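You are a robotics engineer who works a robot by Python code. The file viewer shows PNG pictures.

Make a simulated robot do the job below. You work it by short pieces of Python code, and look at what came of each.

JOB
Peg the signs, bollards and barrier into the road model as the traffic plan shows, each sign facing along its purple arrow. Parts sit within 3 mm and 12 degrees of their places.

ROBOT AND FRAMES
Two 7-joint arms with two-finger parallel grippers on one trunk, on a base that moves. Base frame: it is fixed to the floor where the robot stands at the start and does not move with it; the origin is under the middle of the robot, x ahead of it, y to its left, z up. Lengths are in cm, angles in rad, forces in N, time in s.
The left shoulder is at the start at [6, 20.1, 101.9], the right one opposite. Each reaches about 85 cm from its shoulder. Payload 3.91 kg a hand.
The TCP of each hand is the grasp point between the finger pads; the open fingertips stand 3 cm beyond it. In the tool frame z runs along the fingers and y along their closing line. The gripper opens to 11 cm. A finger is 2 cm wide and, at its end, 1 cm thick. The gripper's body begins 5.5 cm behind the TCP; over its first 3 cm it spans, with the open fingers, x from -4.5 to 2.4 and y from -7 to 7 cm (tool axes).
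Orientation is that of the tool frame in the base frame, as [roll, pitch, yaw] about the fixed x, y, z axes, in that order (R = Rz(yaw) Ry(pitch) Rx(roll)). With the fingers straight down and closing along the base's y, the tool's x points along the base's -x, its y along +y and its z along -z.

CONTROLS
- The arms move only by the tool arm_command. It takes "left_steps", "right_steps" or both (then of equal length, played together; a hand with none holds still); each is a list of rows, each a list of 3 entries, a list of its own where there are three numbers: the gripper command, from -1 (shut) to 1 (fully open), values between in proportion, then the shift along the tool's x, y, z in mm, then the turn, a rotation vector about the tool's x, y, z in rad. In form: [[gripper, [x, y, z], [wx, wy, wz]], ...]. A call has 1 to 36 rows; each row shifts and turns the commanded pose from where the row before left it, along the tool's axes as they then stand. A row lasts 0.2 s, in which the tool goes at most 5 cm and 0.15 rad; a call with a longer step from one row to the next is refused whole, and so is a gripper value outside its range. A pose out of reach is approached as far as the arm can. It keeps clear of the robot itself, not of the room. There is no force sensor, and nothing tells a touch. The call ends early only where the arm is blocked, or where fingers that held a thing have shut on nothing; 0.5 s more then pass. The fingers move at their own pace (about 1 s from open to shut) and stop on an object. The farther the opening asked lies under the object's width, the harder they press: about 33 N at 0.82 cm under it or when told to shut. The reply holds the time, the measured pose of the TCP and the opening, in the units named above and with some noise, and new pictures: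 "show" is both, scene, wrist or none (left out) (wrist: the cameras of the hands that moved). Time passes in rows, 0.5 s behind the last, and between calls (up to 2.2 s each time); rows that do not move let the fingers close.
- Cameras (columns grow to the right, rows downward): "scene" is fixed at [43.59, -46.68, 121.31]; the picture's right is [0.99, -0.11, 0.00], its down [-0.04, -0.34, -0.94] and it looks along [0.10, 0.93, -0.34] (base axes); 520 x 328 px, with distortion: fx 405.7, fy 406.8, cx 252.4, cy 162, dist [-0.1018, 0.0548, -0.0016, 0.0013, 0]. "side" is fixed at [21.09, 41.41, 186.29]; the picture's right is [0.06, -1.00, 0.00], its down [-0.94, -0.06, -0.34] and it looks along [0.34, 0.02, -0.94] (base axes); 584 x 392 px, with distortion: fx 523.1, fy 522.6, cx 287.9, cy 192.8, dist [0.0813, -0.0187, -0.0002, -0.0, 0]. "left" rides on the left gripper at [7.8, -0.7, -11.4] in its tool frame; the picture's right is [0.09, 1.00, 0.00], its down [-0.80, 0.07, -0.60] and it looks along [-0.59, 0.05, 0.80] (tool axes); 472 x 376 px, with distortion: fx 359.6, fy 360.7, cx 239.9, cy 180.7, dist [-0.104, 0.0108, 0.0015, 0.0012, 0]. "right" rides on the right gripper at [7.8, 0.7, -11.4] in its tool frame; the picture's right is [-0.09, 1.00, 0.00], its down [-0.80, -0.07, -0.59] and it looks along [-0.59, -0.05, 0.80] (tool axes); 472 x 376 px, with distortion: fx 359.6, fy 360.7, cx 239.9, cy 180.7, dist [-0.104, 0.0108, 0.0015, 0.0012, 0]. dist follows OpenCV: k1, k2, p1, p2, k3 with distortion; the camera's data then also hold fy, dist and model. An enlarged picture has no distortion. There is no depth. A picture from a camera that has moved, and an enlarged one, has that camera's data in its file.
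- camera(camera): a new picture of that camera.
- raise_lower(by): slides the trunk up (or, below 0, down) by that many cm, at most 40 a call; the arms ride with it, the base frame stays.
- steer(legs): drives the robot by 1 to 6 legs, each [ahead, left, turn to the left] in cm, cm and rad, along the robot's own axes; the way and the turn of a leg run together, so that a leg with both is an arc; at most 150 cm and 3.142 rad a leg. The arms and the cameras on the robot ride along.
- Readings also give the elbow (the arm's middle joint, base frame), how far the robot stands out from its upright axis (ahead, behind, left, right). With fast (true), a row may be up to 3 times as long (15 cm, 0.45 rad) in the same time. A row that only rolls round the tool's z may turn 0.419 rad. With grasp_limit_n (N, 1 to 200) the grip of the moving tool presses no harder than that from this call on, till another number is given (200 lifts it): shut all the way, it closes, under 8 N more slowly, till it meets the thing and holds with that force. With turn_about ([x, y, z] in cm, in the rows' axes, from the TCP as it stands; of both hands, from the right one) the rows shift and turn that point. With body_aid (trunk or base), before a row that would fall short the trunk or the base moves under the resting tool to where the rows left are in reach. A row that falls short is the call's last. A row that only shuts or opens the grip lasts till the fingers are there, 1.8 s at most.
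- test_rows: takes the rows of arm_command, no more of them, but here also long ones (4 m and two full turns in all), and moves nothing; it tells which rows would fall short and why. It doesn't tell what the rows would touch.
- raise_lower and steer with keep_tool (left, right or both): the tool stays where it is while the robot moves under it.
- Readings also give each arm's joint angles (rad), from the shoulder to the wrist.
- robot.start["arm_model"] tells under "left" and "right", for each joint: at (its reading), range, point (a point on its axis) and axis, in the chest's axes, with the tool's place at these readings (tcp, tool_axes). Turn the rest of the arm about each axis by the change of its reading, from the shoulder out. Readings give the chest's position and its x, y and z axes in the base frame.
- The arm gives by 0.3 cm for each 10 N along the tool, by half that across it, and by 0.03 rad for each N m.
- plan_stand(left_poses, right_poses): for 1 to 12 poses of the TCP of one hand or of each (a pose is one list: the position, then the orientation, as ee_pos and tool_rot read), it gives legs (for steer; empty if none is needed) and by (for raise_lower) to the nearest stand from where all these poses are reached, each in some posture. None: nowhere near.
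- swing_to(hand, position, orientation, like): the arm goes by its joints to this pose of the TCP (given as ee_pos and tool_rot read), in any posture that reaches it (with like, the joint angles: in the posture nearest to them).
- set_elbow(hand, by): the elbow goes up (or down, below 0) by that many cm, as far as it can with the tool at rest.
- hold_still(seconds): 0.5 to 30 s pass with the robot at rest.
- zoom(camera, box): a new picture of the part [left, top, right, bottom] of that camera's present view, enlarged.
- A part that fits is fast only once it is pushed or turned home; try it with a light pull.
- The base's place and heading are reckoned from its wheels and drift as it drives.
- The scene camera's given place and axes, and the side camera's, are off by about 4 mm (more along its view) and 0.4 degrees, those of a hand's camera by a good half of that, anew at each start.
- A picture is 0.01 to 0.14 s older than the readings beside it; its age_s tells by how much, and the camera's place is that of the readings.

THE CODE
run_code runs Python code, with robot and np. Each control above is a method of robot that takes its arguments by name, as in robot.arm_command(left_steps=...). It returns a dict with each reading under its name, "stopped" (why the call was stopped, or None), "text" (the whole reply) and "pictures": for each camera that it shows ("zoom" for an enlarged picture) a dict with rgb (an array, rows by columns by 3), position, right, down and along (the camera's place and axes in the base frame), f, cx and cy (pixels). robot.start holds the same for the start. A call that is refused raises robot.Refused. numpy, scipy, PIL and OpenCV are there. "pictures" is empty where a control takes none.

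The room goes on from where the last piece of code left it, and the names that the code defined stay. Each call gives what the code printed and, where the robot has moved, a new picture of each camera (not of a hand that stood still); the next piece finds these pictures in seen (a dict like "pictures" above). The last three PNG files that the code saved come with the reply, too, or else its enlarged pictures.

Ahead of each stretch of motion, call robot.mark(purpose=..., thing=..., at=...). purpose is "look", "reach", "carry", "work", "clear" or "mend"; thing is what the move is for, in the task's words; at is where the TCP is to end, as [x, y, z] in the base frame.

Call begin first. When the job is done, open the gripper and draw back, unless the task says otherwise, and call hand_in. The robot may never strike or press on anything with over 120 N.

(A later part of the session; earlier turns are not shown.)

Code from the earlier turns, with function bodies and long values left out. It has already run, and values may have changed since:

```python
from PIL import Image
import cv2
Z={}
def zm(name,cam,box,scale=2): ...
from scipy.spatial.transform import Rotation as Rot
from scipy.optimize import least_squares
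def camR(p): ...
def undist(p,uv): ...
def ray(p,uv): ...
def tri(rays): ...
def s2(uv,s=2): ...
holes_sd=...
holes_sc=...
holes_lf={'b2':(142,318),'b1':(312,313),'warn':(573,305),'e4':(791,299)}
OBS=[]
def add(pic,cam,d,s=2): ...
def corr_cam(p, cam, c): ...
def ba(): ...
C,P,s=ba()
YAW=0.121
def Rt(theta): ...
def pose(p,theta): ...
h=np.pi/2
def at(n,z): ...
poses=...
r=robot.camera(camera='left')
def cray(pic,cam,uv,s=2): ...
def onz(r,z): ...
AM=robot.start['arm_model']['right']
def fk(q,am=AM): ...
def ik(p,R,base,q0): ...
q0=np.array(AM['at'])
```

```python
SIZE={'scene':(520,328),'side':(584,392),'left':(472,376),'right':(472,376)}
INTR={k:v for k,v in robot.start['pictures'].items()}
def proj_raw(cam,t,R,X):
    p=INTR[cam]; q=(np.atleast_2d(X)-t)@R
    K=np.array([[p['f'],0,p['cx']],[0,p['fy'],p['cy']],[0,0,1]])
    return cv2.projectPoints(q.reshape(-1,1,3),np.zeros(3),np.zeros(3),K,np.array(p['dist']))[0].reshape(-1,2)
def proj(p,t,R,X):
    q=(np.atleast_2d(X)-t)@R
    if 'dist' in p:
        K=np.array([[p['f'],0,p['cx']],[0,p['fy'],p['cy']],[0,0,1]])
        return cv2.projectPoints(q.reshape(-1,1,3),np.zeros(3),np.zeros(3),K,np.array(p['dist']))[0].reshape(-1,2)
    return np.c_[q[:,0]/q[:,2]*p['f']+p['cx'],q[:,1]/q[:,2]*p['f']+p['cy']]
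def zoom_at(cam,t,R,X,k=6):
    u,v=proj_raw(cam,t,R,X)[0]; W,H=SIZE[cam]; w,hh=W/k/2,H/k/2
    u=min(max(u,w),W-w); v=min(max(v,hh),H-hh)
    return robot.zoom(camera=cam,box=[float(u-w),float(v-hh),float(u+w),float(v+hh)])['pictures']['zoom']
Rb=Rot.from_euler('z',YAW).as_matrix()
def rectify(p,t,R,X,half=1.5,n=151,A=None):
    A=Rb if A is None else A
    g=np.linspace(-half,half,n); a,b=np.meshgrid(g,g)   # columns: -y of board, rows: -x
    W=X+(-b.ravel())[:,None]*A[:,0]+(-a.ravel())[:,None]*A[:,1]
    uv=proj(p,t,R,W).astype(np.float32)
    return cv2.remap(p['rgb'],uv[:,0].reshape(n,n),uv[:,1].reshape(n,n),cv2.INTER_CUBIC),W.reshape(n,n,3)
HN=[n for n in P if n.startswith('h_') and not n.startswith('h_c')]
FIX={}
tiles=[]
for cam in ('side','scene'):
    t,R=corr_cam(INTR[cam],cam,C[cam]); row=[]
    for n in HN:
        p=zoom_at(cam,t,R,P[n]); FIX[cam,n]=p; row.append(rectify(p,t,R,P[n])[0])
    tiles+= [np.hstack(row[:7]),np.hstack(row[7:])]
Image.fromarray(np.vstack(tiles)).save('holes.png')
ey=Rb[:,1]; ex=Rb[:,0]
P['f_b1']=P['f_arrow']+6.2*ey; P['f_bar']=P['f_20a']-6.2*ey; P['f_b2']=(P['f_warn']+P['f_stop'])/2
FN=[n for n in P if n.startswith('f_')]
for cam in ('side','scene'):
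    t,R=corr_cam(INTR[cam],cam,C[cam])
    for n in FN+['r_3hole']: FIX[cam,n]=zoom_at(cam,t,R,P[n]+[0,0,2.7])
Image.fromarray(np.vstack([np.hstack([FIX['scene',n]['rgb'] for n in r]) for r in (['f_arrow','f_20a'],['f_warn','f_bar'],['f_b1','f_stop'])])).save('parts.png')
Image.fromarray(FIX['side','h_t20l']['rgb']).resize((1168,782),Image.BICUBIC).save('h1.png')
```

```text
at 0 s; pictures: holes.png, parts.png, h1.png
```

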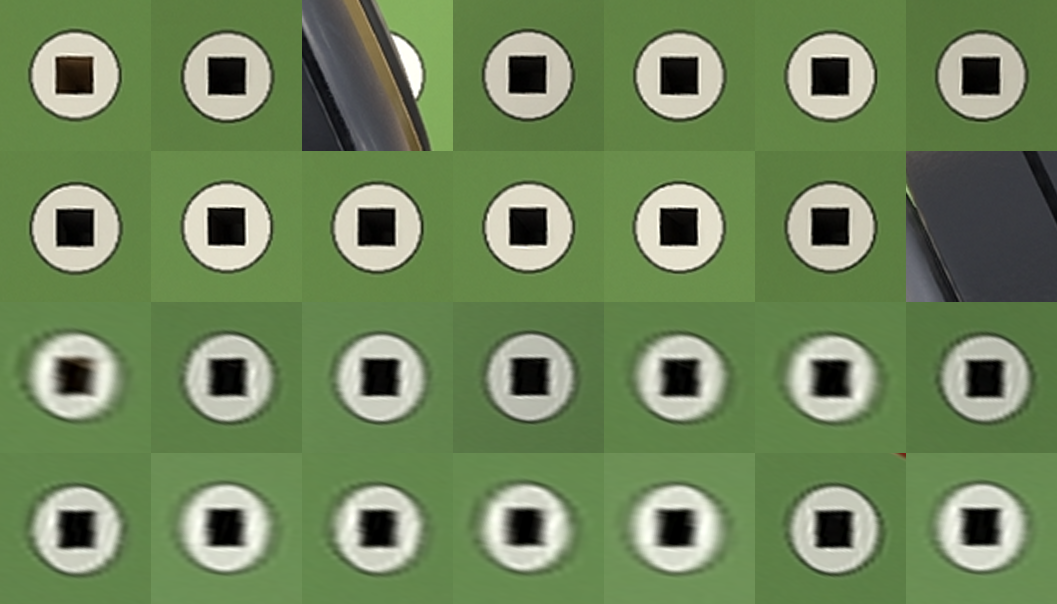

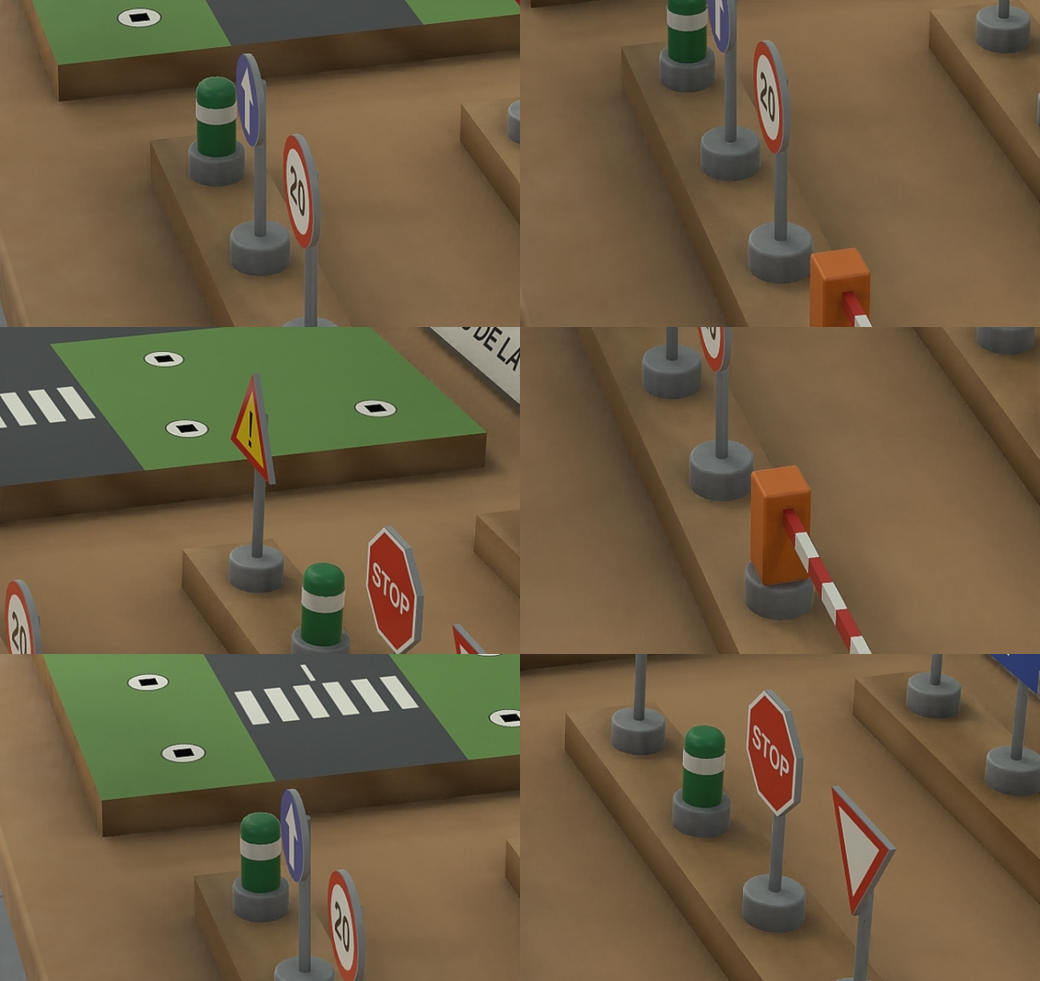

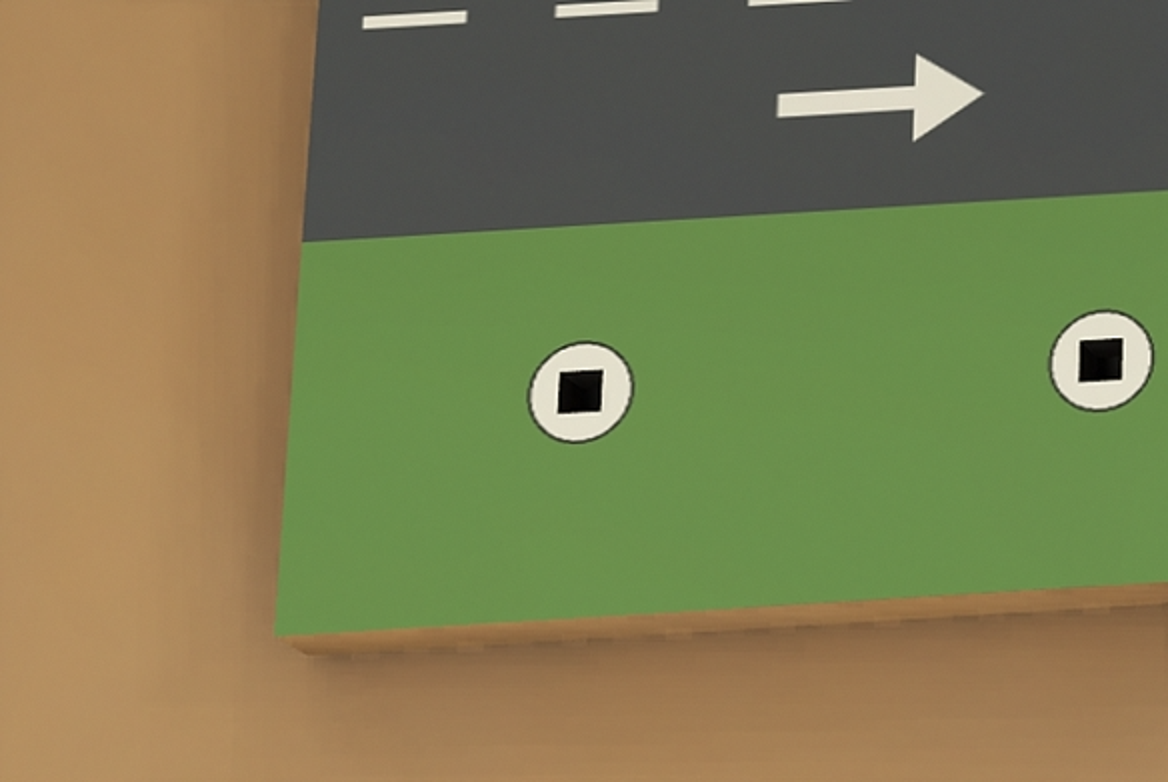

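```python
from scipy import ndimage as ndi
def find_ring(p,t,R,X,half=2.0):
    X=np.array(X,float)
    for it in range(2):
        n=int(half*100)+1
        im,W=rectify(p,t,R,X,half,n)
        g=im.astype(float).min(2); g=ndi.gaussian_filter(g,1)
        hi=np.percentile(g,95); lo=np.percentile(g,40)
        m=ndi.binary_fill_holes(g>(hi+lo)/2); lab,k=ndi.label(m); best=None
        for i in range(1,k+1):
            mm=lab==i; a=mm.sum()*0.02**2
            if not 1.8<a<2.8: continue
            c=W[mm].mean(0); e=W[mm&~ndi.binary_erosion(mm)]; rr=np.linalg.norm(e-c,axis=1)
            if rr.std()>0.045: continue
            if best is None or np.linalg.norm(c-X)<np.linalg.norm(best[0]-X): best=(c,np.sqrt(a/np.pi),rr.std())
        if best is None: return None
        X=best[0]; half=1.5
    return proj(p,t,R,X)[0],best
OBS=[o for o in OBS if o[2] not in HN]
tl,Rl=corr_cam(INTR['left'],'left',C['left'])
for n in ['h_b2','h_b1','h_warn','h_e4']: FIX['left',n]=zoom_at('left',tl,Rl,P[n],4)
for (cam,n),p in FIX.items():
    if n not in HN: continue
    t,R=corr_cam(p,cam,C[cam]); f=find_ring(p,t,R,P[n])
    if f is None: print(cam,n,None); continue
    Z[cam+n]=p; OBS.append((cam+n,cam,n,f[0]))
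C,P2,s=ba(); P.update(P2); print(C,s.cost)
d=P['h_t20l']-P['h_b2']; YAW=np.arctan2(-d[0],d[1]); print(YAW); Rb=Rot.from_euler('z',YAW).as_matrix()
ctr=sum(P['h_c'+k] for k in ('FL','FR','NL','NR'))/4
for n in P2: print(n,P[n],Rb.T@(P[n]-ctr))
robot.mark(purpose='reach',thing='stand at the road model and the racks of signs',at=[38.2,75.6,110])
r=robot.steer(legs=[[23.6,56.9,0.4]]); print(r['text'])
```

```text
side h_b1 None
side h_warn None
{'scene': array([ 0.168, -0.005,  0.142,  0.011, -0.004,  0.008]), 'side': array([ 0.189, -0.21 ,  0.141, -0.   ,  0.   ,  0.004]), 'left': array([ 0.046, -0.091, -0.203,  0.001,  0.001,  0.002])} 21.742796878673982
0.12153273246834095
f_20a [53.759 17.542 80.265] [-11.118 -45.596   0.947]
f_20b [77.729 20.455 80.264] [ 13.029 -45.61    0.945]
f_P [76.985 26.635 80.265] [ 13.039 -39.386   0.947]
f_arrow [53.035 23.699 80.264] [-11.09  -39.397   0.946]
f_noentry [76.226 32.843 80.265] [ 13.039 -33.131   0.946]
f_stop [65.746 19.014 80.263] [  0.96  -45.588   0.944]
f_warn [64.243 31.369 80.263] [  0.966 -33.142   0.945]
f_yield [66.5   12.849 80.262] [  0.961 -51.799   0.943]
h_P [68.541 83.52  79.318] [11.554 18.104 -0.   ]
h_arrow [65.182 52.711 79.319] [  4.485 -12.072   0.   ]
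h_b1 [49.712 50.818 79.319] [-11.101 -12.075   0.   ]
h_b2 [50.631 43.332 79.318] [-11.096 -19.617  -0.   ]
h_bar [70.777 65.047 79.319] [11.534 -0.504  0.   ]
h_cFL [71.47  88.918 79.317] [15.116 23.106 -0.002]
h_cFR [76.976 42.999 79.32 ] [ 15.015 -23.142   0.002]
h_cNL [41.528 85.274 79.317] [-15.047  23.119  -0.001]
h_cNR [47.093 39.407 79.319] [-15.083 -23.084   0.001]
h_e1 [69.995 71.537 79.319] [11.545  6.032  0.   ]
h_e2 [73.101 46.077 79.316] [ 11.541 -19.616  -0.002]
h_e3 [62.296 63.999 79.318] [ 2.989 -0.517 -0.   ]
h_e4 [47.161 71.778 79.319] [-11.092   9.04    0.   ]
h_noentry [61.5   70.499 79.318] [ 2.987  6.032 -0.001]
h_stop [60.046 82.481 79.32 ] [ 2.996 18.102  0.001]
h_t20l [46.059 80.769 79.319] [-11.096  18.098   0.001]
h_t20r [64.602 45.041 79.317] [  2.979 -19.614  -0.002]
h_warn [48.314 62.296 79.319] [-11.097  -0.512   0.   ]
r_1FR [56.739  8.144 79.269] [ -9.3   -55.286  -0.049]
r_1NL [50.11  32.726 79.27 ] [-12.899 -30.081  -0.049]
r_1NR [53.186  7.705 79.273] [-12.879 -55.291  -0.045]
r_2NL [62.094 34.108 79.272] [ -0.836 -30.163  -0.047]
r_2NR [65.158  9.163 79.273] [ -0.819 -55.295  -0.045]
r_3FR [80.678 11.064 79.272] [ 14.818 -55.289  -0.046]
r_3NL [74.081 35.593 79.271] [ 11.243 -30.142  -0.048]
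r_3NR [77.134 10.638 79.273] [ 11.247 -55.283  -0.046]
r_3hole [78.491 14.257 79.275] [ 13.033 -51.855  -0.044]
x_20bc [77.328 20.372 85.326] [ 12.62  -45.644   6.007]
x_Pbl [76.385 28.127 83.634] [ 12.625 -37.832   4.316]
x_Pbr [76.765 24.862 83.697] [ 12.606 -41.119   4.378]
x_Ptl [76.402 28.202 86.883] [ 12.65  -37.76    7.565]
x_Ptr [76.772 24.953 86.958] [ 12.624 -41.029   7.639]
x_b1top [52.258 29.918 82.877] [-11.107 -33.129   3.558]
x_barFL [55.134 12.061 83.257] [-10.417 -51.203   3.938]
x_barFR [55.252 10.708 83.384] [-10.465 -52.56    4.065]
x_barNL [53.816 11.975 83.259] [-11.736 -51.129   3.941]
x_barNR [53.928 10.606 83.404] [-11.791 -52.502   4.086]
x_bartip [55.505  3.467 82.773] [-11.091 -59.779   3.454]
x_nec [75.807 32.725 85.306] [ 12.608 -33.198   5.988]
t: 3.8
left_ee_pos: [25.92, 119.85, 102.3]
left_tool_rot: [-3.14, -0.002, -2.741]
left_gripper_width: 11.0
left_joint angles: [0.517, 0.183, -0.113, 1.489, -0.272, 1.272, -0.572]
left_elbow: [9.24, 95.36, 132.0]
right_ee_pos: [38.78, 74.53, 110.15]
right_tool_rot: [-3.14, -0.002, -2.742]
right_gripper_width: 10.99
right_joint angles: [-0.391, 0.445, 0.717, 1.628, -0.442, 1.511, 1.208]
right_elbow: [39.92, 43.31, 132.76]
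trunk travel left (down, up): [-46.3, 12.7]
robot x, y, heading: [11.84, 59.21, 0.393]
stands out: [41.8, 28.7, 57.6, 31.8]
chest position: [12.08, 59.13, 102.0]
chest axes: [[0.9214, 0.3886, -0.0014], [-0.3886, 0.9214, -0.0012], [0.0008, 0.0017, 1.0]]
at 4 s; pictures: scene, right, left, side, 074_zoom.png, 075_zoom.png, 076_zoom.png
```

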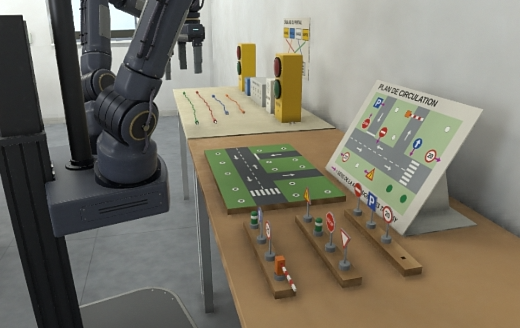

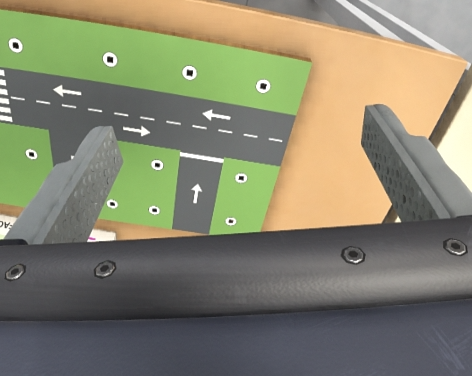

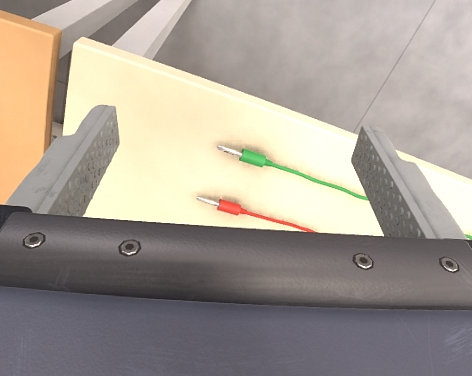

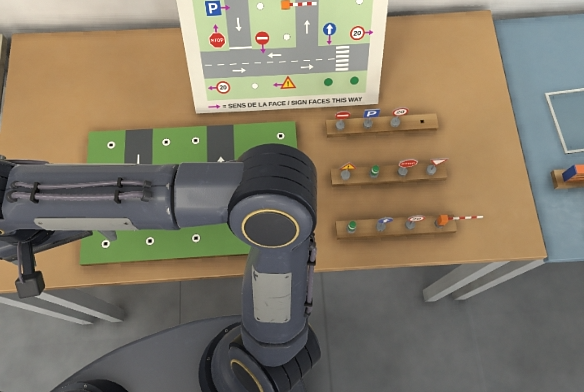

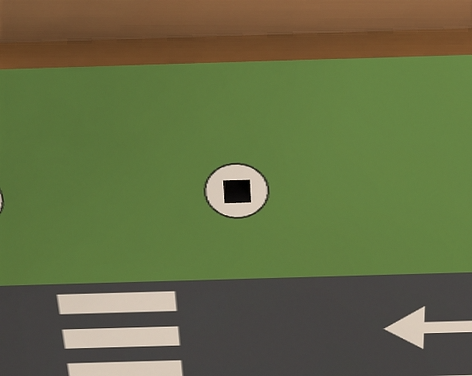

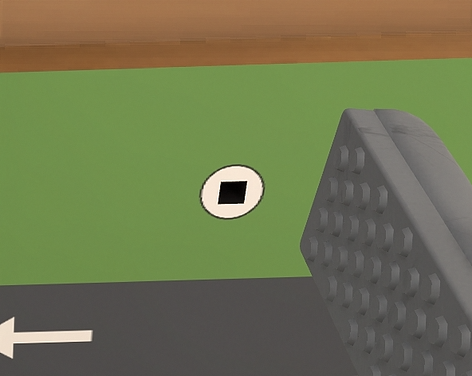

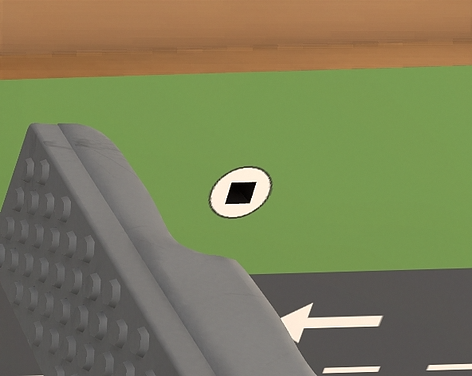

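```python
HB={'P':(11.5,18),'e1':(11.5,6),'bar':(11.5,-.5),'e2':(11.5,-19.5),'stop':(3,18),'noentry':(3,6),'e3':(3,-.5),'arrow':(4.5,-12),'t20r':(3,-19.5),'t20l':(-11,18),'e4':(-11,9),'warn':(-11,-.5),'b1':(-11,-12),'b2':(-11,-19.5)}
HB={k:np.r_[v,0.] for k,v in HB.items()}
RbW=Rb.copy(); ctrW=ctr.copy()
Rb=np.eye(3)   # from here on, rectify/find_ring work in the model's own frame
def pnp(obs,t0,R0,prior=None):
    # obs: (X, normalized uv, f)
    def res(x):
        R=R0@Rot.from_rotvec(x[3:]).as_matrix(); t=t0+x[:3]; r=[]
        for X,n,f in obs:
            q=R.T@(X-t); r+=list((q[:2]/q[2]-n)*f)
        if prior is not None: r+=list(x/np.array(prior)*0.3)
        return np.array(r)
    s=least_squares(res,np.zeros(6),loss='soft_l1')
    return t0+s.x[:3],R0@Rot.from_rotvec(s.x[3:]).as_matrix(),s.fun
CB={}
for cam in ('side','scene'):
    t,R=corr_cam(INTR[cam],cam,C[cam]); t=RbW.T@(t-ctrW); R=RbW.T@R
    for it in range(2):
        obs=[]
        for n in HB:
            p=FIX[cam,'h_'+n]; f=find_ring(p,t,R,HB[n])
            if f: obs.append((HB[n],undist(p,f[0])[0],p['f']))
        t,R,e=pnp(obs,t,R)
    CB[cam]=(t,R); print(cam,t,e.std(),np.abs(e).max())
def bray(p,cam,uv):
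    t,R=CB[cam] if isinstance(cam,str) else cam
    d=R@np.r_[undist(p,uv)[0],1]; return t,d/np.linalg.norm(d)
for n in P2:
    if n[0] in 'frx' or n.startswith('h_c'): print(n,*tri([bray(Z[o[0]],o[1],o[3]) for o in OBS if o[2]==n and o[1]!='left']))
last=r
for i in range(3):
    p=robot.camera(camera='right')['pictures']['right']; print(p['position'],p['along'],p['right'])
print(seen['right']['position'], r['right_ee_pos'],r['right_tool_rot'])
```

```text
side [-40.026 -17.908 106.397] 0.10689961769945032 0.2740337435879864
scene [ -28.566 -107.366   41.726] 0.11322373790759212 0.22492214497345714
f_20a [-11.019 -45.35    0.988] [0.012255909217264107, 0.01225590921726692]
f_20b [ 12.986 -45.354   0.975] [0.007834068847175314, 0.007834068847176178]
f_P [ 12.989 -39.164   0.989] [0.005352253373127001, 0.005352253373126057]
f_arrow [-10.995 -39.179   0.969] [0.02903605420979773, 0.029036054209796654]
f_noentry [ 12.993 -32.945   0.988] [0.017761204951173636, 0.017761204951178108]
f_stop [  0.995 -45.336   0.952] [0.0017331029809402217, 0.0017331029809404593]
f_warn [  1.003 -32.955   0.949] [0.008148477653027666, 0.008148477653022308]
f_yield [  0.998 -51.515   0.945] [0.0002815735267232995, 0.0002815735267154409]
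h_cFL [15.078 23.005 -0.074] [0.023744387727938257, 0.023744387727933917]
h_cFR [ 14.941 -23.029   0.064] [0.020051036578444394, 0.020051036578437324]
h_cNL [-14.922  23.024  -0.056] [0.008070498922252284, 0.00807049892225077]
h_cNR [-14.962 -22.969   0.039] [0.010464752542843913, 0.01046475254283879]
r_1FR [ -9.18  -55.022  -0.161] [0.06528086094333825, 0.06528086094333911]
r_1NL [-12.774 -29.909  -0.077] [0.019638886891728928, 0.01963888689172611]
r_1NR [-12.767 -54.997   0.012] [0.023402300378889095, 0.02340230037889836]
r_2NL [ -0.787 -29.994  -0.035] [0.015163024035820422, 0.015163024035830426]
r_2NR [ -0.785 -54.993   0.015] [0.002790784968724617, 0.0027907849687229588]
r_3FR [ 14.755 -54.979  -0.001] [0.01991420313530843, 0.019914203135312343]
r_3NL [ 11.22 -29.97  -0.05] [0.006604403003215177, 0.006604403003214958]
r_3NR [ 11.206 -54.975   0.005] [0.010780215245690913, 0.010780215245687777]
r_3hole [ 12.974 -51.565   0.031] [0.0020137201100849304, 0.0020137201100803187]
x_20bc [ 12.584 -45.381   5.999] [0.007814595745089196, 0.007814595745083964]
x_Pbl [ 12.591 -37.615   4.316] [0.00992022312934386, 0.00992022312935359]
x_Pbr [ 12.567 -40.882   4.376] [0.009820905445931512, 0.00982090544593814]
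x_Ptl [ 12.613 -37.537   7.538] [0.014651014872119084, 0.014651014872110681]
x_Ptr [ 12.594 -40.791   7.62 ] [0.007379851904881758, 0.007379851904877407]
x_b1top [-11.002 -32.941   3.552] [0.0012961189837290357, 0.001296118983730104]
x_barFL [-10.317 -50.924   3.947] [0.021822925831958984, 0.02182292583195632]
x_barFR [-10.364 -52.274   4.076] [0.012443959128229595, 0.012443959128231426]
x_barNL [-11.628 -50.85    3.951] [0.007533165285572889, 0.007533165285571161]
x_barNR [-11.682 -52.216   4.096] [0.0035721675818714137, 0.0035721675818717433]
x_bartip [-10.988 -59.456   3.479] [0.0016644713900380898, 0.0016644713900342406]
x_nec [ 12.568 -33.001   5.968] [0.01556249953648141, 0.015562499536492023]
[ 31.34  72.19 121.55] [ 0.566  0.18  -0.805] [-0.306  0.952 -0.002]
[ 31.34  72.19 121.55] [ 0.566  0.18  -0.805] [-0.306  0.952 -0.002]
[ 31.34  72.19 121.55] [ 0.566  0.18  -0.805] [-0.306  0.952 -0.002]
[ 31.34  72.19 121.55] [38.78, 74.53, 110.15] [-3.14, -0.002, -2.742]
at 4 s; pictures: none, as the robot has not moved
```

```python
RK={'b1':(-11,-32.95),'arrow':(-11,-39.16),'20a':(-11,-45.35),'bar':(-11,-51.56),'warn':(1,-32.95),'b2':(1,-39.15),'stop':(1,-45.35),'yield':(1,-51.55),'noentry':(13,-32.95),'P':(13,-39.16),'20b':(13,-45.35),'empty':(13,-51.56)}
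RK={k:np.r_[v,0.] for k,v in RK.items()}
def T(t,R): M=np.eye(4);M[:3,:3]=R;M[:3,3]=t;return M
inv=np.linalg.inv
def orth(R): u,_,vt=np.linalg.svd(R); return u@vt
def Ttool(r): return T(r['right_ee_pos'],Rot.from_euler('xyz',r['right_tool_rot']).as_matrix())
def Tcam(p): return T(p['position'],orth(camR(p)))
A=inv(Ttool(last))@Tcam(seen['right']); B=inv(Ttool(robot.start))@Tcam(INTR['right'])
print(A,B,sep='\n')
TC0=T((A[:3,3]+B[:3,3])/2,orth(A[:3,:3]+B[:3,:3]))   # nominal tool->camera
TC=TC0.copy()
TB=T([ctrW[0],ctrW[1],79.6],RbW)   # base->board guess
def hand_obs(t,R,k=4,half=2.0):
    obs=[];pics={}
    for n,X in HB.items():
        if (R.T@(X-t))[2]<3: continue
        q=R.T@(X-t)
        if abs(q[0]/q[2])>0.8 or abs(q[1]/q[2])>0.7: continue
        u,v=proj_raw('right',t,R,X)[0]
        if not(8<u<464 and 8<v<240): continue
        p=zoom_at('right',t,R,X,k); pics[n]=p
        f=find_ring(p,t,R,X,half)
        if f: obs.append((X,undist(p,f[0])[0],p['f']))
    return obs,pics
p=seen['right']
man={'b1':(15,46),'warn':(110,59),'e4':(189,73),'t20l':(263,86),'arrow':(31,154),'noentry':(157,165),'stop':(241,178),'P':(231,221),'e1':(154,210)}
M=inv(TB)@Tcam(p)
t,R,e=pnp([(HB[k],undist(p,v)[0],p['f']) for k,v in man.items()],M[:3,3],M[:3,:3]); print(t,e.std())
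obs,pics=hand_obs(t,R); t,R,e=pnp(obs,t,R); print(len(obs),t,e.std())
VIEWS=[dict(r=last,Tc=Tcam(p),obs=obs)]
TB1=Tcam(p)@inv(T(t,R)); print(TB1,Rot.from_matrix(TB1[:3,:3]).as_euler('xyz'),TB,sep='\n')
zm('a','right',[60,100,160,200]); zm('b','right',[340,90,440,190]); zm('c','scene',[130,0,230,80])
```

```text
[[ -0.089  -0.8    -0.593   7.787]
 [  0.996  -0.071  -0.053   0.721]
 [  0.     -0.595   0.804 -11.386]
 [  0.      0.      0.      1.   ]]
[[ -0.09   -0.802  -0.59    7.728]
 [  0.996  -0.073  -0.053   0.599]
 [ -0.     -0.593   0.805 -11.517]
 [  0.      0.      0.      1.   ]]
[-26.639  12.13   41.682] 0.26424926311665314
10 [-26.525  12.153  41.74 ] 0.06372517051804161
[[ 0.993 -0.12  -0.004 59.296]
 [ 0.12   0.993  0.001 63.285]
 [ 0.004 -0.001  1.    79.925]
 [ 0.     0.     0.     1.   ]]
[-0.001 -0.004  0.121]
[[ 0.993 -0.121  0.    59.267]
 [ 0.121  0.993  0.    64.149]
 [ 0.     0.     1.    79.6  ]
 [ 0.     0.     0.     1.   ]]
a 1312.1 722.7 304.6 (376, 472, 3)
b 1304.1 -324.4 342.3 (376, 472, 3)
c 1599.9 551.4 650.9 (327, 520, 3)
at 4 s; pictures: a.png, b.png, c.png
```

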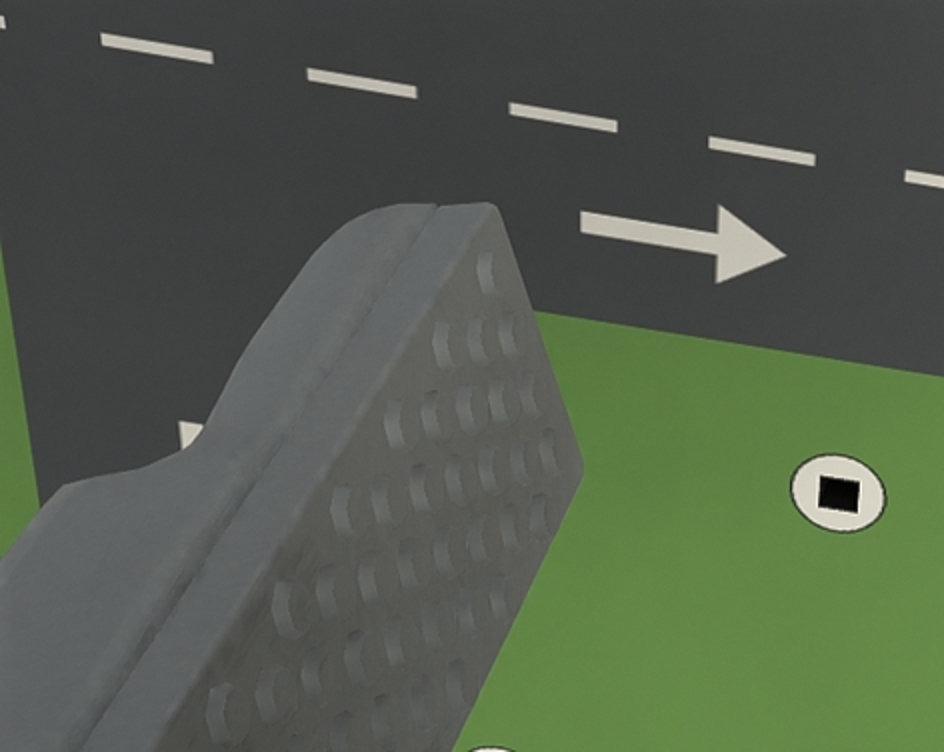

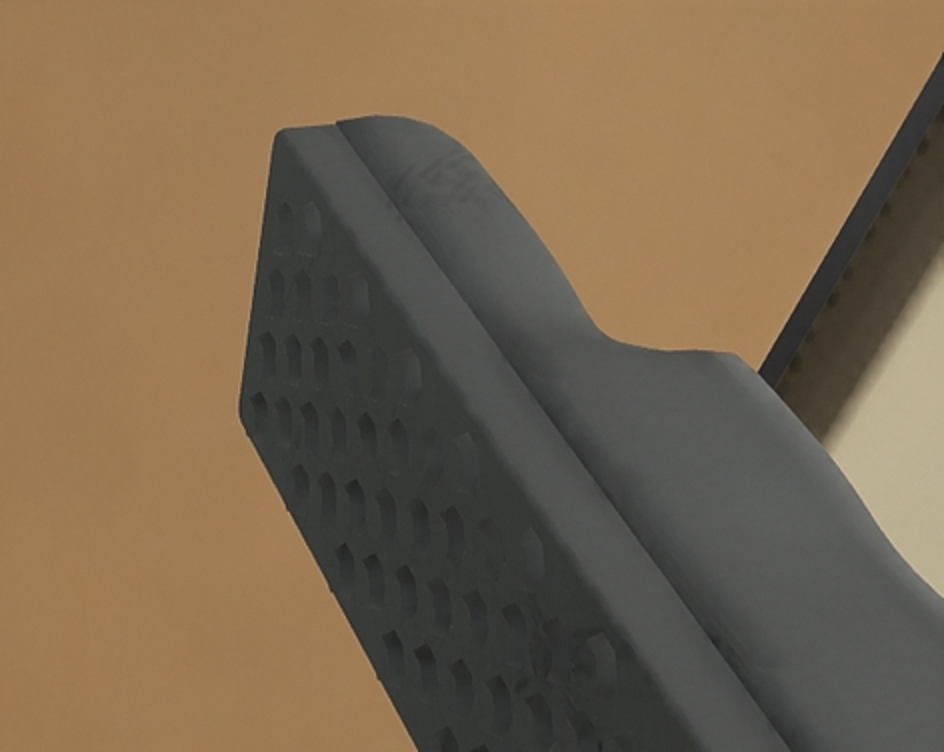

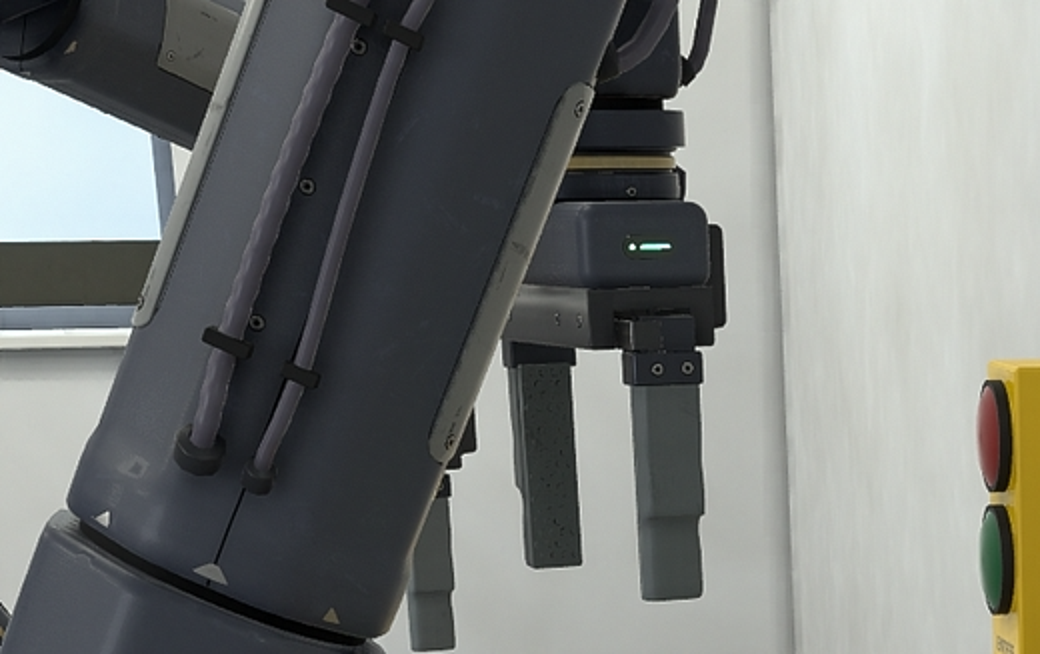

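```python
tc,Rc=t,R
Rn=orth(np.array([[-.0894,.996,0],[-.8017,-.072,-.5935],[-.5911,-.053,.8048]]).T)
TC0=T([7.8,.7,-11.4],Rn)
fo=[('a',(495,203),(1,-5.5,3)),('a',(584,472),(-1,-5.5,3)),('b',(277,129),(1,5.5,3)),('b',(239,417),(-1,5.5,3))]
for pic,uv,X in fo:
    print(X,onz(bray(Z[pic],(TC0[:3,3],TC0[:3,:3]),s2(uv)),3))
Tt=T(tc,Rc)@inv(TC0); print('tool in board',Tt)
for a,b in (((277,129),(528,567)),((239,417),(582,563))):
    X,e=tri([bray(Z['b'],(tc,Rc),s2(a)),bray(Z['c'],'scene',s2(b))]); print(X,e,inv(Tt)@np.r_[X,1])
ft,fR,e=pnp([(np.array(X,float),undist(Z[pic],s2(uv))[0],Z[pic]['f']/5) for pic,uv,X in fo],TC0[:3,3],TC0[:3,:3],prior=[.2,.2,.2,.003,.003,.003]); print(ft,Rot.from_matrix(Rn.T@fR).as_rotvec(),e)
# part sizes from the scene camera
def onv(r,v): o,d=r; return o+d*(v-o[1])/d[1]
p=FIX['scene','f_20a']
Image.fromarray(p['rgb'][25:295,200:330]).resize((520,1080),Image.BICUBIC).save('a.png')
print([onv(bray(p,'scene',uv),-45.35) for uv in [(228,240),(292,240),(254,200),(267,200),(247,40),(269,68)]])
p=FIX['scene','f_stop']; print([onv(bray(p,'scene',uv),-39.15) for uv in [(163,110),(204,110),(184,72)]],onv(bray(p,'scene',(248,36)),-45.35+.7))
p=FIX['scene','f_warn']; print(onv(bray(p,'scene',(257,47)),-32.95))
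```

```text
(1, -5.5, 3) [ 0.824 -5.767  3.   ]
(-1, -5.5, 3) [-1.151 -5.783  3.   ]
(1, 5.5, 3) [0.813 5.58  3.   ]
(-1, 5.5, 3) [-1.166  5.576  3.   ]
tool in board [[ -0.961  -0.276  -0.003 -18.869]
 [ -0.276   0.961  -0.001  13.624]
 [  0.003   0.     -1.     30.316]
 [  0.      0.      0.      1.   ]]
[-21.412  18.619  27.596] [0.10297392341415346, 0.10297392341414956] [1.057 5.503 2.724 1.   ]
[-19.426  19.173  27.577] [0.0027786060123468877, 0.0027786060123479164] [-1.005  5.487  2.736  1.   ]
[  7.75    0.762 -10.966] [-0.001  0.001 -0.001] [-0.146 -0.544  0.458  0.59  -0.061 -0.569 -0.181  0.599 -0.074  0.093  0.651 -0.082  0.085 -0.068]
[array([-12.01 , -45.35 ,   1.052]), array([ -9.945, -45.35 ,   0.735]), array([-11.183, -45.35 ,   2.349]), array([-10.766, -45.35 ,   2.287]), array([-11.432, -45.35 ,   7.901]), array([-10.738, -45.35 ,   6.864])]
[array([  0.263, -39.15 ,   2.39 ]), array([  1.785, -39.15 ,   2.191]), array([  0.968, -39.15 ,   3.764])] [  0.696 -44.65    7.829]
[  0.755 -32.95    8.202]
at 4 s; pictures: a.png
```

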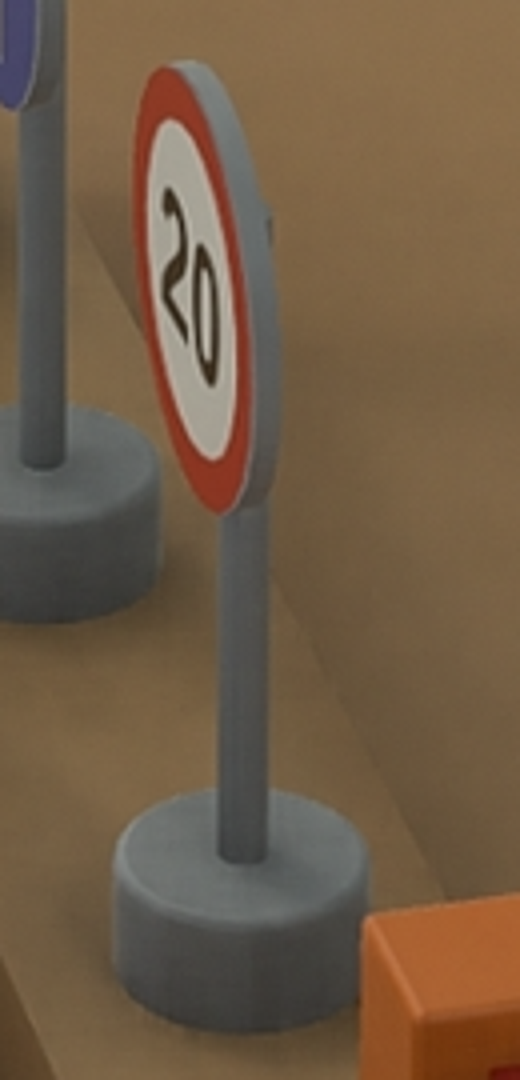

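```python
TC=T([7.81,.78,-11.15],Rn)
M=Ttool(last)@TC@inv(T(tc,Rc))
TB=T([59.3,63.28,79.62],Rot.from_euler('z',0.121).as_matrix()); print(M)
CMD=Ttool(last); CMD[:3,:3]=Rot.from_euler('z',-2.742+np.pi).as_matrix()@np.diag([-1.,1,-1])
GR=1.0
def gw(w): return float(np.clip(-1+2*w/11,-1,1))
def RB(theta): return Rot.from_euler('z',theta).as_matrix()@np.diag([-1.,1,-1])
def theta_of(R): Q=R@np.diag([-1.,1,-1]); return np.arctan2(Q[1,0],Q[0,0])
def desc(M):
    Q=M[:3,:3]@np.diag([-1.,1,-1]); return np.r_[M[:3,3],theta_of(M[:3,:3]),Q[0,2],Q[1,2]]
def rows_from(poses,grips):
    rows=[];cur=CMD
    for M,g in zip(poses,grips):
        D=inv(cur)@M; rows.append([float(g),[float(a) for a in D[:3,3]*10],[float(a) for a in Rot.from_matrix(D[:3,:3]).as_rotvec()]]); cur=M
    return rows
def path(vias,goal,rot=(0,1),blend=4.,vmax=4.6,v0=1.5,v1=1.0,acc=1.6):
    # all in the model's frame; returns base-frame poses
    S=inv(TB)@CMD
    W=[S[:3,3]]+[np.array(v,float) for v in vias]+[goal[:3,3]]
    pts=[W[0]]
    for i in range(1,len(W)-1):
        a,b,c=W[i-1],W[i],W[i+1]; la,lc=np.linalg.norm(a-b),np.linalg.norm(c-b)
        ra=min(blend,la*(.5 if i>1 else .6)); rc=min(blend,lc*(.5 if i<len(W)-2 else .6))
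        p0=b+(a-b)/la*ra; p2=b+(c-b)/lc*rc
        pts+=[(1-s)**2*p0+2*s*(1-s)*b+s*s*p2 for s in np.linspace(0,1,15)]
    pts.append(W[-1]); pts=np.array(pts); sl=np.r_[0,np.cumsum(np.linalg.norm(np.diff(pts,axis=0),axis=1))]; L=sl[-1]
    th0,th1=theta_of(S[:3,:3]),theta_of(goal[:3,:3])
    ra,rb=rot[0],L-rot[1]
    ss=np.linspace(0,L,2001)
    wgt=np.clip(np.minimum(ss-ra,rb-ss)/(0.12*(rb-ra)),0,1); fr=np.cumsum(wgt); fr/=fr[-1]
    v=np.minimum(vmax,0.14/np.maximum(np.abs(np.gradient(fr,ss))*abs(th1-th0),1e-9))
    v=np.minimum(v,np.minimum(np.sqrt(v0**2*.3+2*acc*ss*.6),np.sqrt(v1**2*.3+2*acc*.5*(L-ss))))
    tt=np.r_[0,np.cumsum(np.diff(ss)/v[1:])]; n=int(np.ceil(tt[-1])); si=np.interp(np.linspace(0,tt[-1],n+1)[1:],tt,ss)
    E0=Rot.from_matrix(RB(th0).T@S[:3,:3]).as_rotvec(); E1=Rot.from_matrix(RB(th1).T@goal[:3,:3]).as_rotvec()
    out=[]
    for s in si:
        f=np.interp(s,ss,fr)
        out.append(TB@T([np.interp(s,sl,pts[:,k]) for k in range(3)],RB(th0+(th1-th0)*f)@Rot.from_rotvec(E0+(E1-E0)*f).as_matrix()))
    return out
LOG=[]
def run(poses,grips,show='wrist',**kw):
    global CMD,GR,last
    if np.isscalar(grips): grips=[grips]*len(poses)
    r=robot.arm_command(right_steps=rows_from(poses,grips),show=show,**kw)
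    CMD=poses[-1].copy(); GR=grips[-1]; last=r; LOG.append((CMD.copy(),r))
    print('t',r['t'],'stopped',r['stopped'],'w',r['right_gripper_width'],'q',r['right_joint angles'],'trunk',r['chest position'])
    print(' cmd ',desc(inv(TB)@CMD)); print(' meas',desc(inv(TB)@Ttool(r)))
    if 'right' in r['pictures']: print(' camp',desc(inv(TB)@Tcam(r['pictures']['right'])@inv(TC0)))
    if r['stopped']: print(r['text'])
    return r
ps=path([RK['20a']+[-.1,0,17]],T(RK['20a']+[-.1,0,12.5],RB(h)),rot=(0,5))
gs=list(np.interp(np.arange(len(ps)),[0,len(ps)*.6],[1,gw(3.0)]))
print(len(ps)); tr=robot.test_rows(right_steps=rows_from(ps,gs)); print(tr['text'])
```

```text
[[ 0.993 -0.12  -0.002 59.153]
 [ 0.12   0.993  0.001 63.297]
 [ 0.002 -0.001  1.    79.63 ]
 [ 0.     0.     0.     1.   ]]
18
every row is in reach
at 4 s; pictures: scene, side
```

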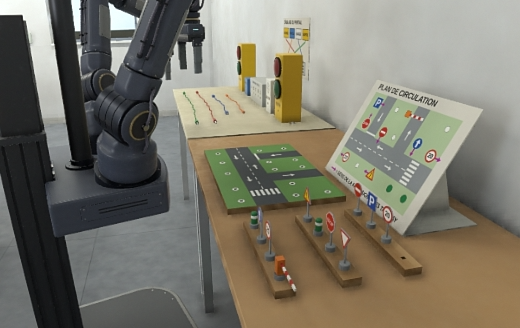

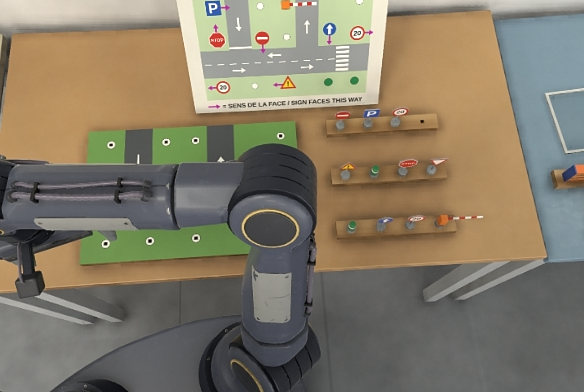

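```python
def mark(purpose,thing,ps): robot.mark(purpose=purpose,thing=thing,at=[round(float(a),1) for a in ps[-1][:3,3]])
ps=path([[-9,-17,23],RK['20a']+[-.1,0,17]],T(RK['20a']+[-.1,0,12.5],RB(h)),rot=(0,5),blend=12)
gs=list(np.interp(np.arange(len(ps)),[0,len(ps)*.6],[1,gw(3.0)]))
print(np.array([desc(inv(TB)@M)[:4] for M in ps]))
mark('reach','20 sign',ps)
r=run(ps,gs)
```

```text
[[-18.613  12.424  30.23    0.282]
 [-17.924  10.316  29.712   0.301]
 [-16.946   7.32   28.976   0.358]
 [-15.678   3.441  28.023   0.461]
 [-14.288  -0.813  26.977   0.573]
 [-12.898  -5.068  25.932   0.686]
 [-11.614  -9.355  24.888   0.798]
 [-10.645 -13.726  23.853   0.911]
 [-10.016 -18.162  22.833   1.023]
 [ -9.726 -22.637  21.833   1.136]
 [ -9.772 -27.127  20.858   1.248]
 [-10.082 -31.613  19.907   1.361]
 [-10.414 -36.087  18.924   1.473]
 [-10.707 -40.044  17.83    1.55 ]
 [-10.935 -43.119  16.612   1.571]
 [-11.081 -45.091  15.092   1.571]
 [-11.1   -45.35   13.423   1.571]
 [-11.1   -45.35   12.5     1.571]]
t 7.8 stopped None w 3.02 q [0.686, 0.138, -0.428, 1.82, -0.129, 0.885, -2.328] trunk [12.05, 59.12, 102.03]
 cmd  [-11.1   -45.35   12.5     1.571   0.      0.   ]
 meas [-11.062 -45.578  12.45    1.572   0.001   0.002]
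 camp [-11.027 -45.477  12.458   1.573   0.      0.003]
at 8 s; pictures: scene, right, side
```

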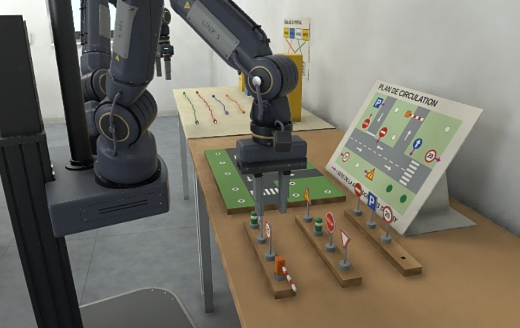

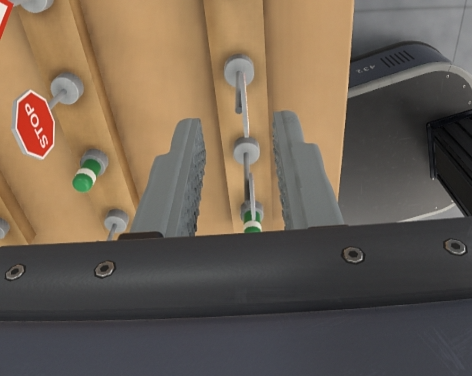

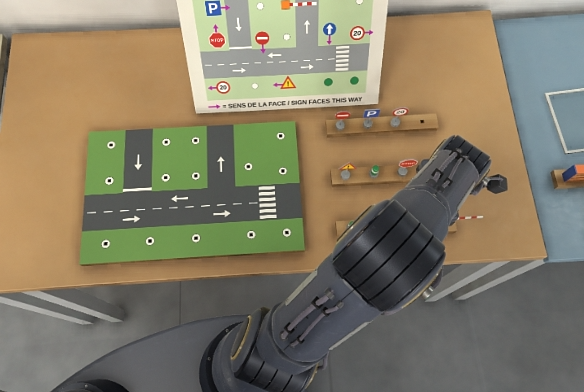

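```python
def cam_guess(r=None):
    r=r or last
    M=inv(TB)@Tcam(r['pictures']['right'])@inv(TC0)@TC; return M[:3,3],M[:3,:3]
FR=1.0
def foot_pts(c,t,A=np.eye(3),r=None,n=72,hh=1.0):
    # silhouette points of the foot (bottom centre c, axes A) seen from t; returns 3D points and tangents
    r=r or FR
    a=np.linspace(0,2*np.pi,n,endpoint=False); N=np.c_[np.cos(a),np.sin(a),0*a]@A.T; Tn=np.c_[-np.sin(a),np.cos(a),0*a]@A.T
    face=((t-(c+r*N))*N).sum(1)>0
    X=c+r*N+np.where(face,0,hh)[:,None]*A[:,2]
    d=A.T@(t-c); ph=np.arctan2(d[1],d[0]); da=np.arccos(r/np.hypot(d[0],d[1]))
    for s in (1,-1):
        Nn=A@np.array([np.cos(ph+s*da),np.sin(ph+s*da),0]); zz=np.linspace(.12,.88,8)*hh
        X=np.r_[X,c+r*Nn+zz[:,None]*A[:,2]]; Tn=np.r_[Tn,np.tile(A[:,2],(8,1))]
    return X,Tn
def overlay(p,t,R,Xs,s=2,col=(255,0,255),im=None):
    if im is None: im=cv2.resize(p['rgb'],None,fx=s,fy=s,interpolation=cv2.INTER_CUBIC)
    for u,v in proj(p,t,R,Xs): cv2.circle(im,(int(round(((u+.5)*s-.5)*8)),int(round(((v+.5)*s-.5)*8))),8,col,-1,cv2.LINE_AA,3)
    return im
t,R=cam_guess()
pp={n:zoom_at('right',t,R,RK[n]+[0,0,.5],5) for n in ('20a','arrow','stop','warn')}
ims=[overlay(pp[n],t,R,foot_pts(RK[n],t)[0],1) for n in pp]
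Image.fromarray(np.vstack([np.hstack(ims[:2]),np.hstack(ims[2:])])).save('a.png')
def finger_pts(M,w): return np.array([(M@np.array([x,s*(w/2+y),3,1]))[:3] for x in (1,-1) for s in (1,-1) for y in (0,1)])
Mt=T(t,R)@inv(TC)
p=zoom_at('scene',*CB['scene'],RK['20a']+[0,0,8],5)
Image.fromarray(overlay(p,*CB['scene'],finger_pts(Mt,3.0))).save('b.png')
```

```text
at 8 s; pictures: a.png, b.png
```

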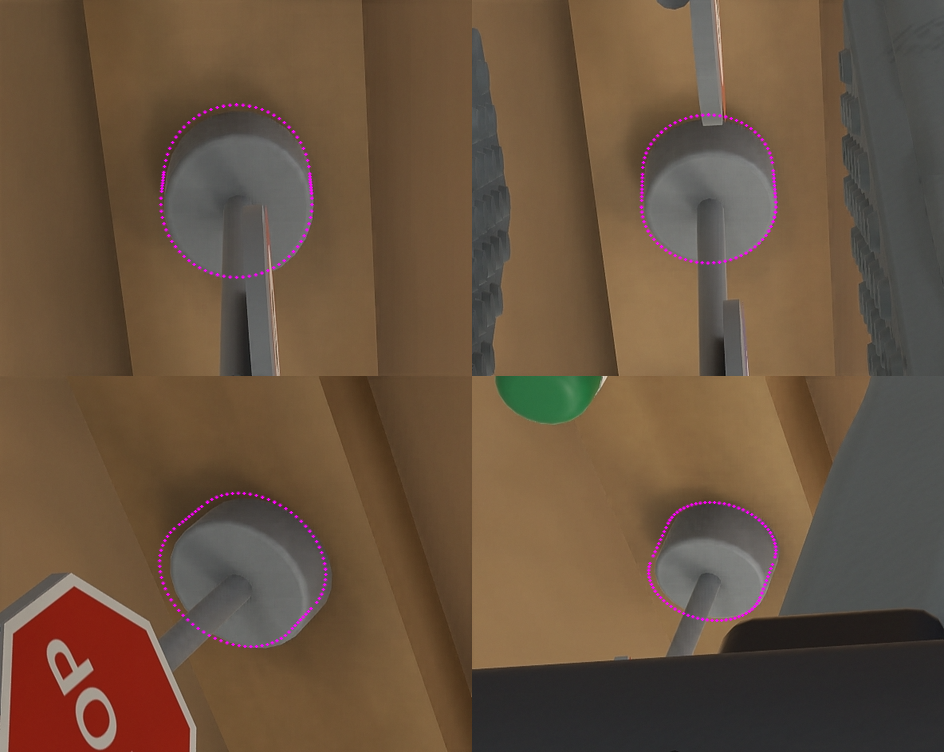

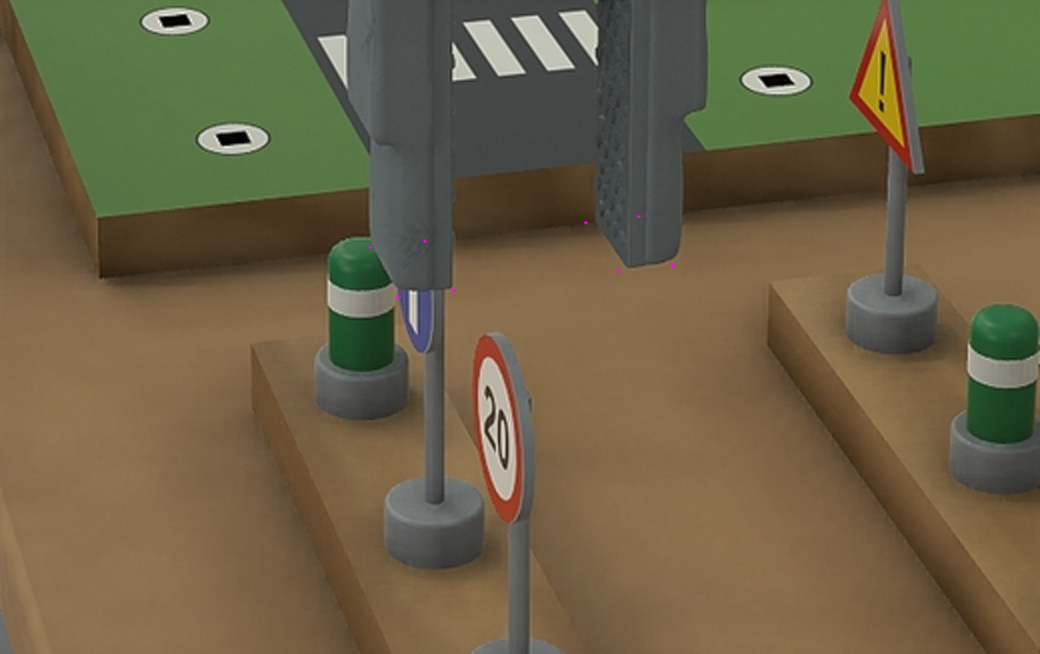

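```python
def greyness(p):
    if '_g' not in p:
        a=ndi.gaussian_filter(p['rgb'].astype(float),(.8,.8,0)); p['_g']=(a[...,2]-np.maximum(a[...,0],a[...,1]))
    return p['_g']
def edges(p,t,R,X,Tn,cen,rng=8,thr=2.5):
    G=greyness(p); uv=proj(p,t,R,X); tv=proj(p,t,R,X+1e-3*Tn)-uv; tv/=np.linalg.norm(tv,axis=1)[:,None]
    nv=np.c_[tv[:,1],-tv[:,0]]; nv*=np.sign(((uv-proj(p,t,R,cen))*nv).sum(1))[:,None]
    s=np.arange(-rng,rng+.01,.25); Q=uv[:,None]+s[None,:,None]*nv[:,None]
    V=ndi.map_coordinates(G,[Q[...,1],Q[...,0]],order=3,mode='nearest'); D=-np.gradient(V,s,axis=1)
    j=D.argmax(1); ok=(D.max(1)>thr)&(j>1)&(j<len(s)-2)
    E=uv+s[j][:,None]*nv; H,W=G.shape
    ok&=(E[:,0]>2)&(E[:,0]<W-3)&(E[:,1]>2)&(E[:,1]<H-3)
    return ok,E,nv
def fit_foot(views,c,free=(0,1,2),r=None,fit_r=False,A=np.eye(3),rngs=(12,6,3)):
    c=np.array(c,float); r=r or FR; free=list(free)
    for rng in rngs:
        data=[]
        for p,t,R in views:
            X,Tn=foot_pts(c,t,A,r); ok,E,nv=edges(p,t,R,X,Tn,c+.5*A[:,2],rng); data.append((p,t,R,X[ok]-c,E[ok],nv[ok]))
        def res(x):
            cc=c.copy(); cc[free]+=x[:len(free)]; k=1+x[-1]/r if fit_r else 1
            return np.concatenate([((proj(p,t,R,cc+X*[k,k,1])-E)*nv).sum(1) for p,t,R,X,E,nv in data if len(X)]+[x*0.1])
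        s=least_squares(res,np.zeros(len(free)+fit_r),loss='cauchy',f_scale=max(.6,rng/6))
        c[free]+=s.x[:len(free)]
        if fit_r: r+=s.x[-1]
    return c,r,[len(d[3]) for d in data],float(np.median(np.abs(s.fun)))
for n in ['20a','arrow','warn','stop','yield','noentry','P','20b','b1','b2','bar']:
    print(n,*fit_foot([(FIX[c,'f_'+n],*CB[c]) for c in ('scene','side')],RK[n],fit_r=True,rngs=(5,3,2)))
```

```text
20a [-10.991 -45.383  -0.016] 0.9815715317673223 [83, 72] 0.25935248973256786
arrow [-10.988 -39.181  -0.015] 0.9841809389893745 [85, 71] 0.2534701455929337
warn [  1.002 -32.979  -0.033] 0.9843425350199062 [84, 82] 0.24033643782330008
stop [  1.005 -45.374  -0.017] 0.9822208764853544 [85, 85] 0.25877260675534897
yield [  1.008 -51.578  -0.023] 0.9828647195752755 [84, 84] 0.2528839336401324
noentry [ 12.994 -32.977  -0.034] 0.9839402329695681 [85, 85] 0.25529862102518086
P [ 12.993 -39.168  -0.014] 0.9807318262865913 [84, 84] 0.2490288753148875
20b [ 12.993 -45.373  -0.031] 0.982376663854196 [84, 84] 0.25073606126406356
b1 [-10.988 -32.982   0.009] 0.9917108775357535 [70, 70] 0.24534467200656163
b2 [  1.005 -39.179  -0.011] 0.9894761846825055 [70, 70] 0.1238705490190684
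bar [-10.985 -51.581  -0.001] 0.9910763271191445 [59, 53] 0.2282237099006625
at 8 s; pictures: none, as the robot has not moved
```

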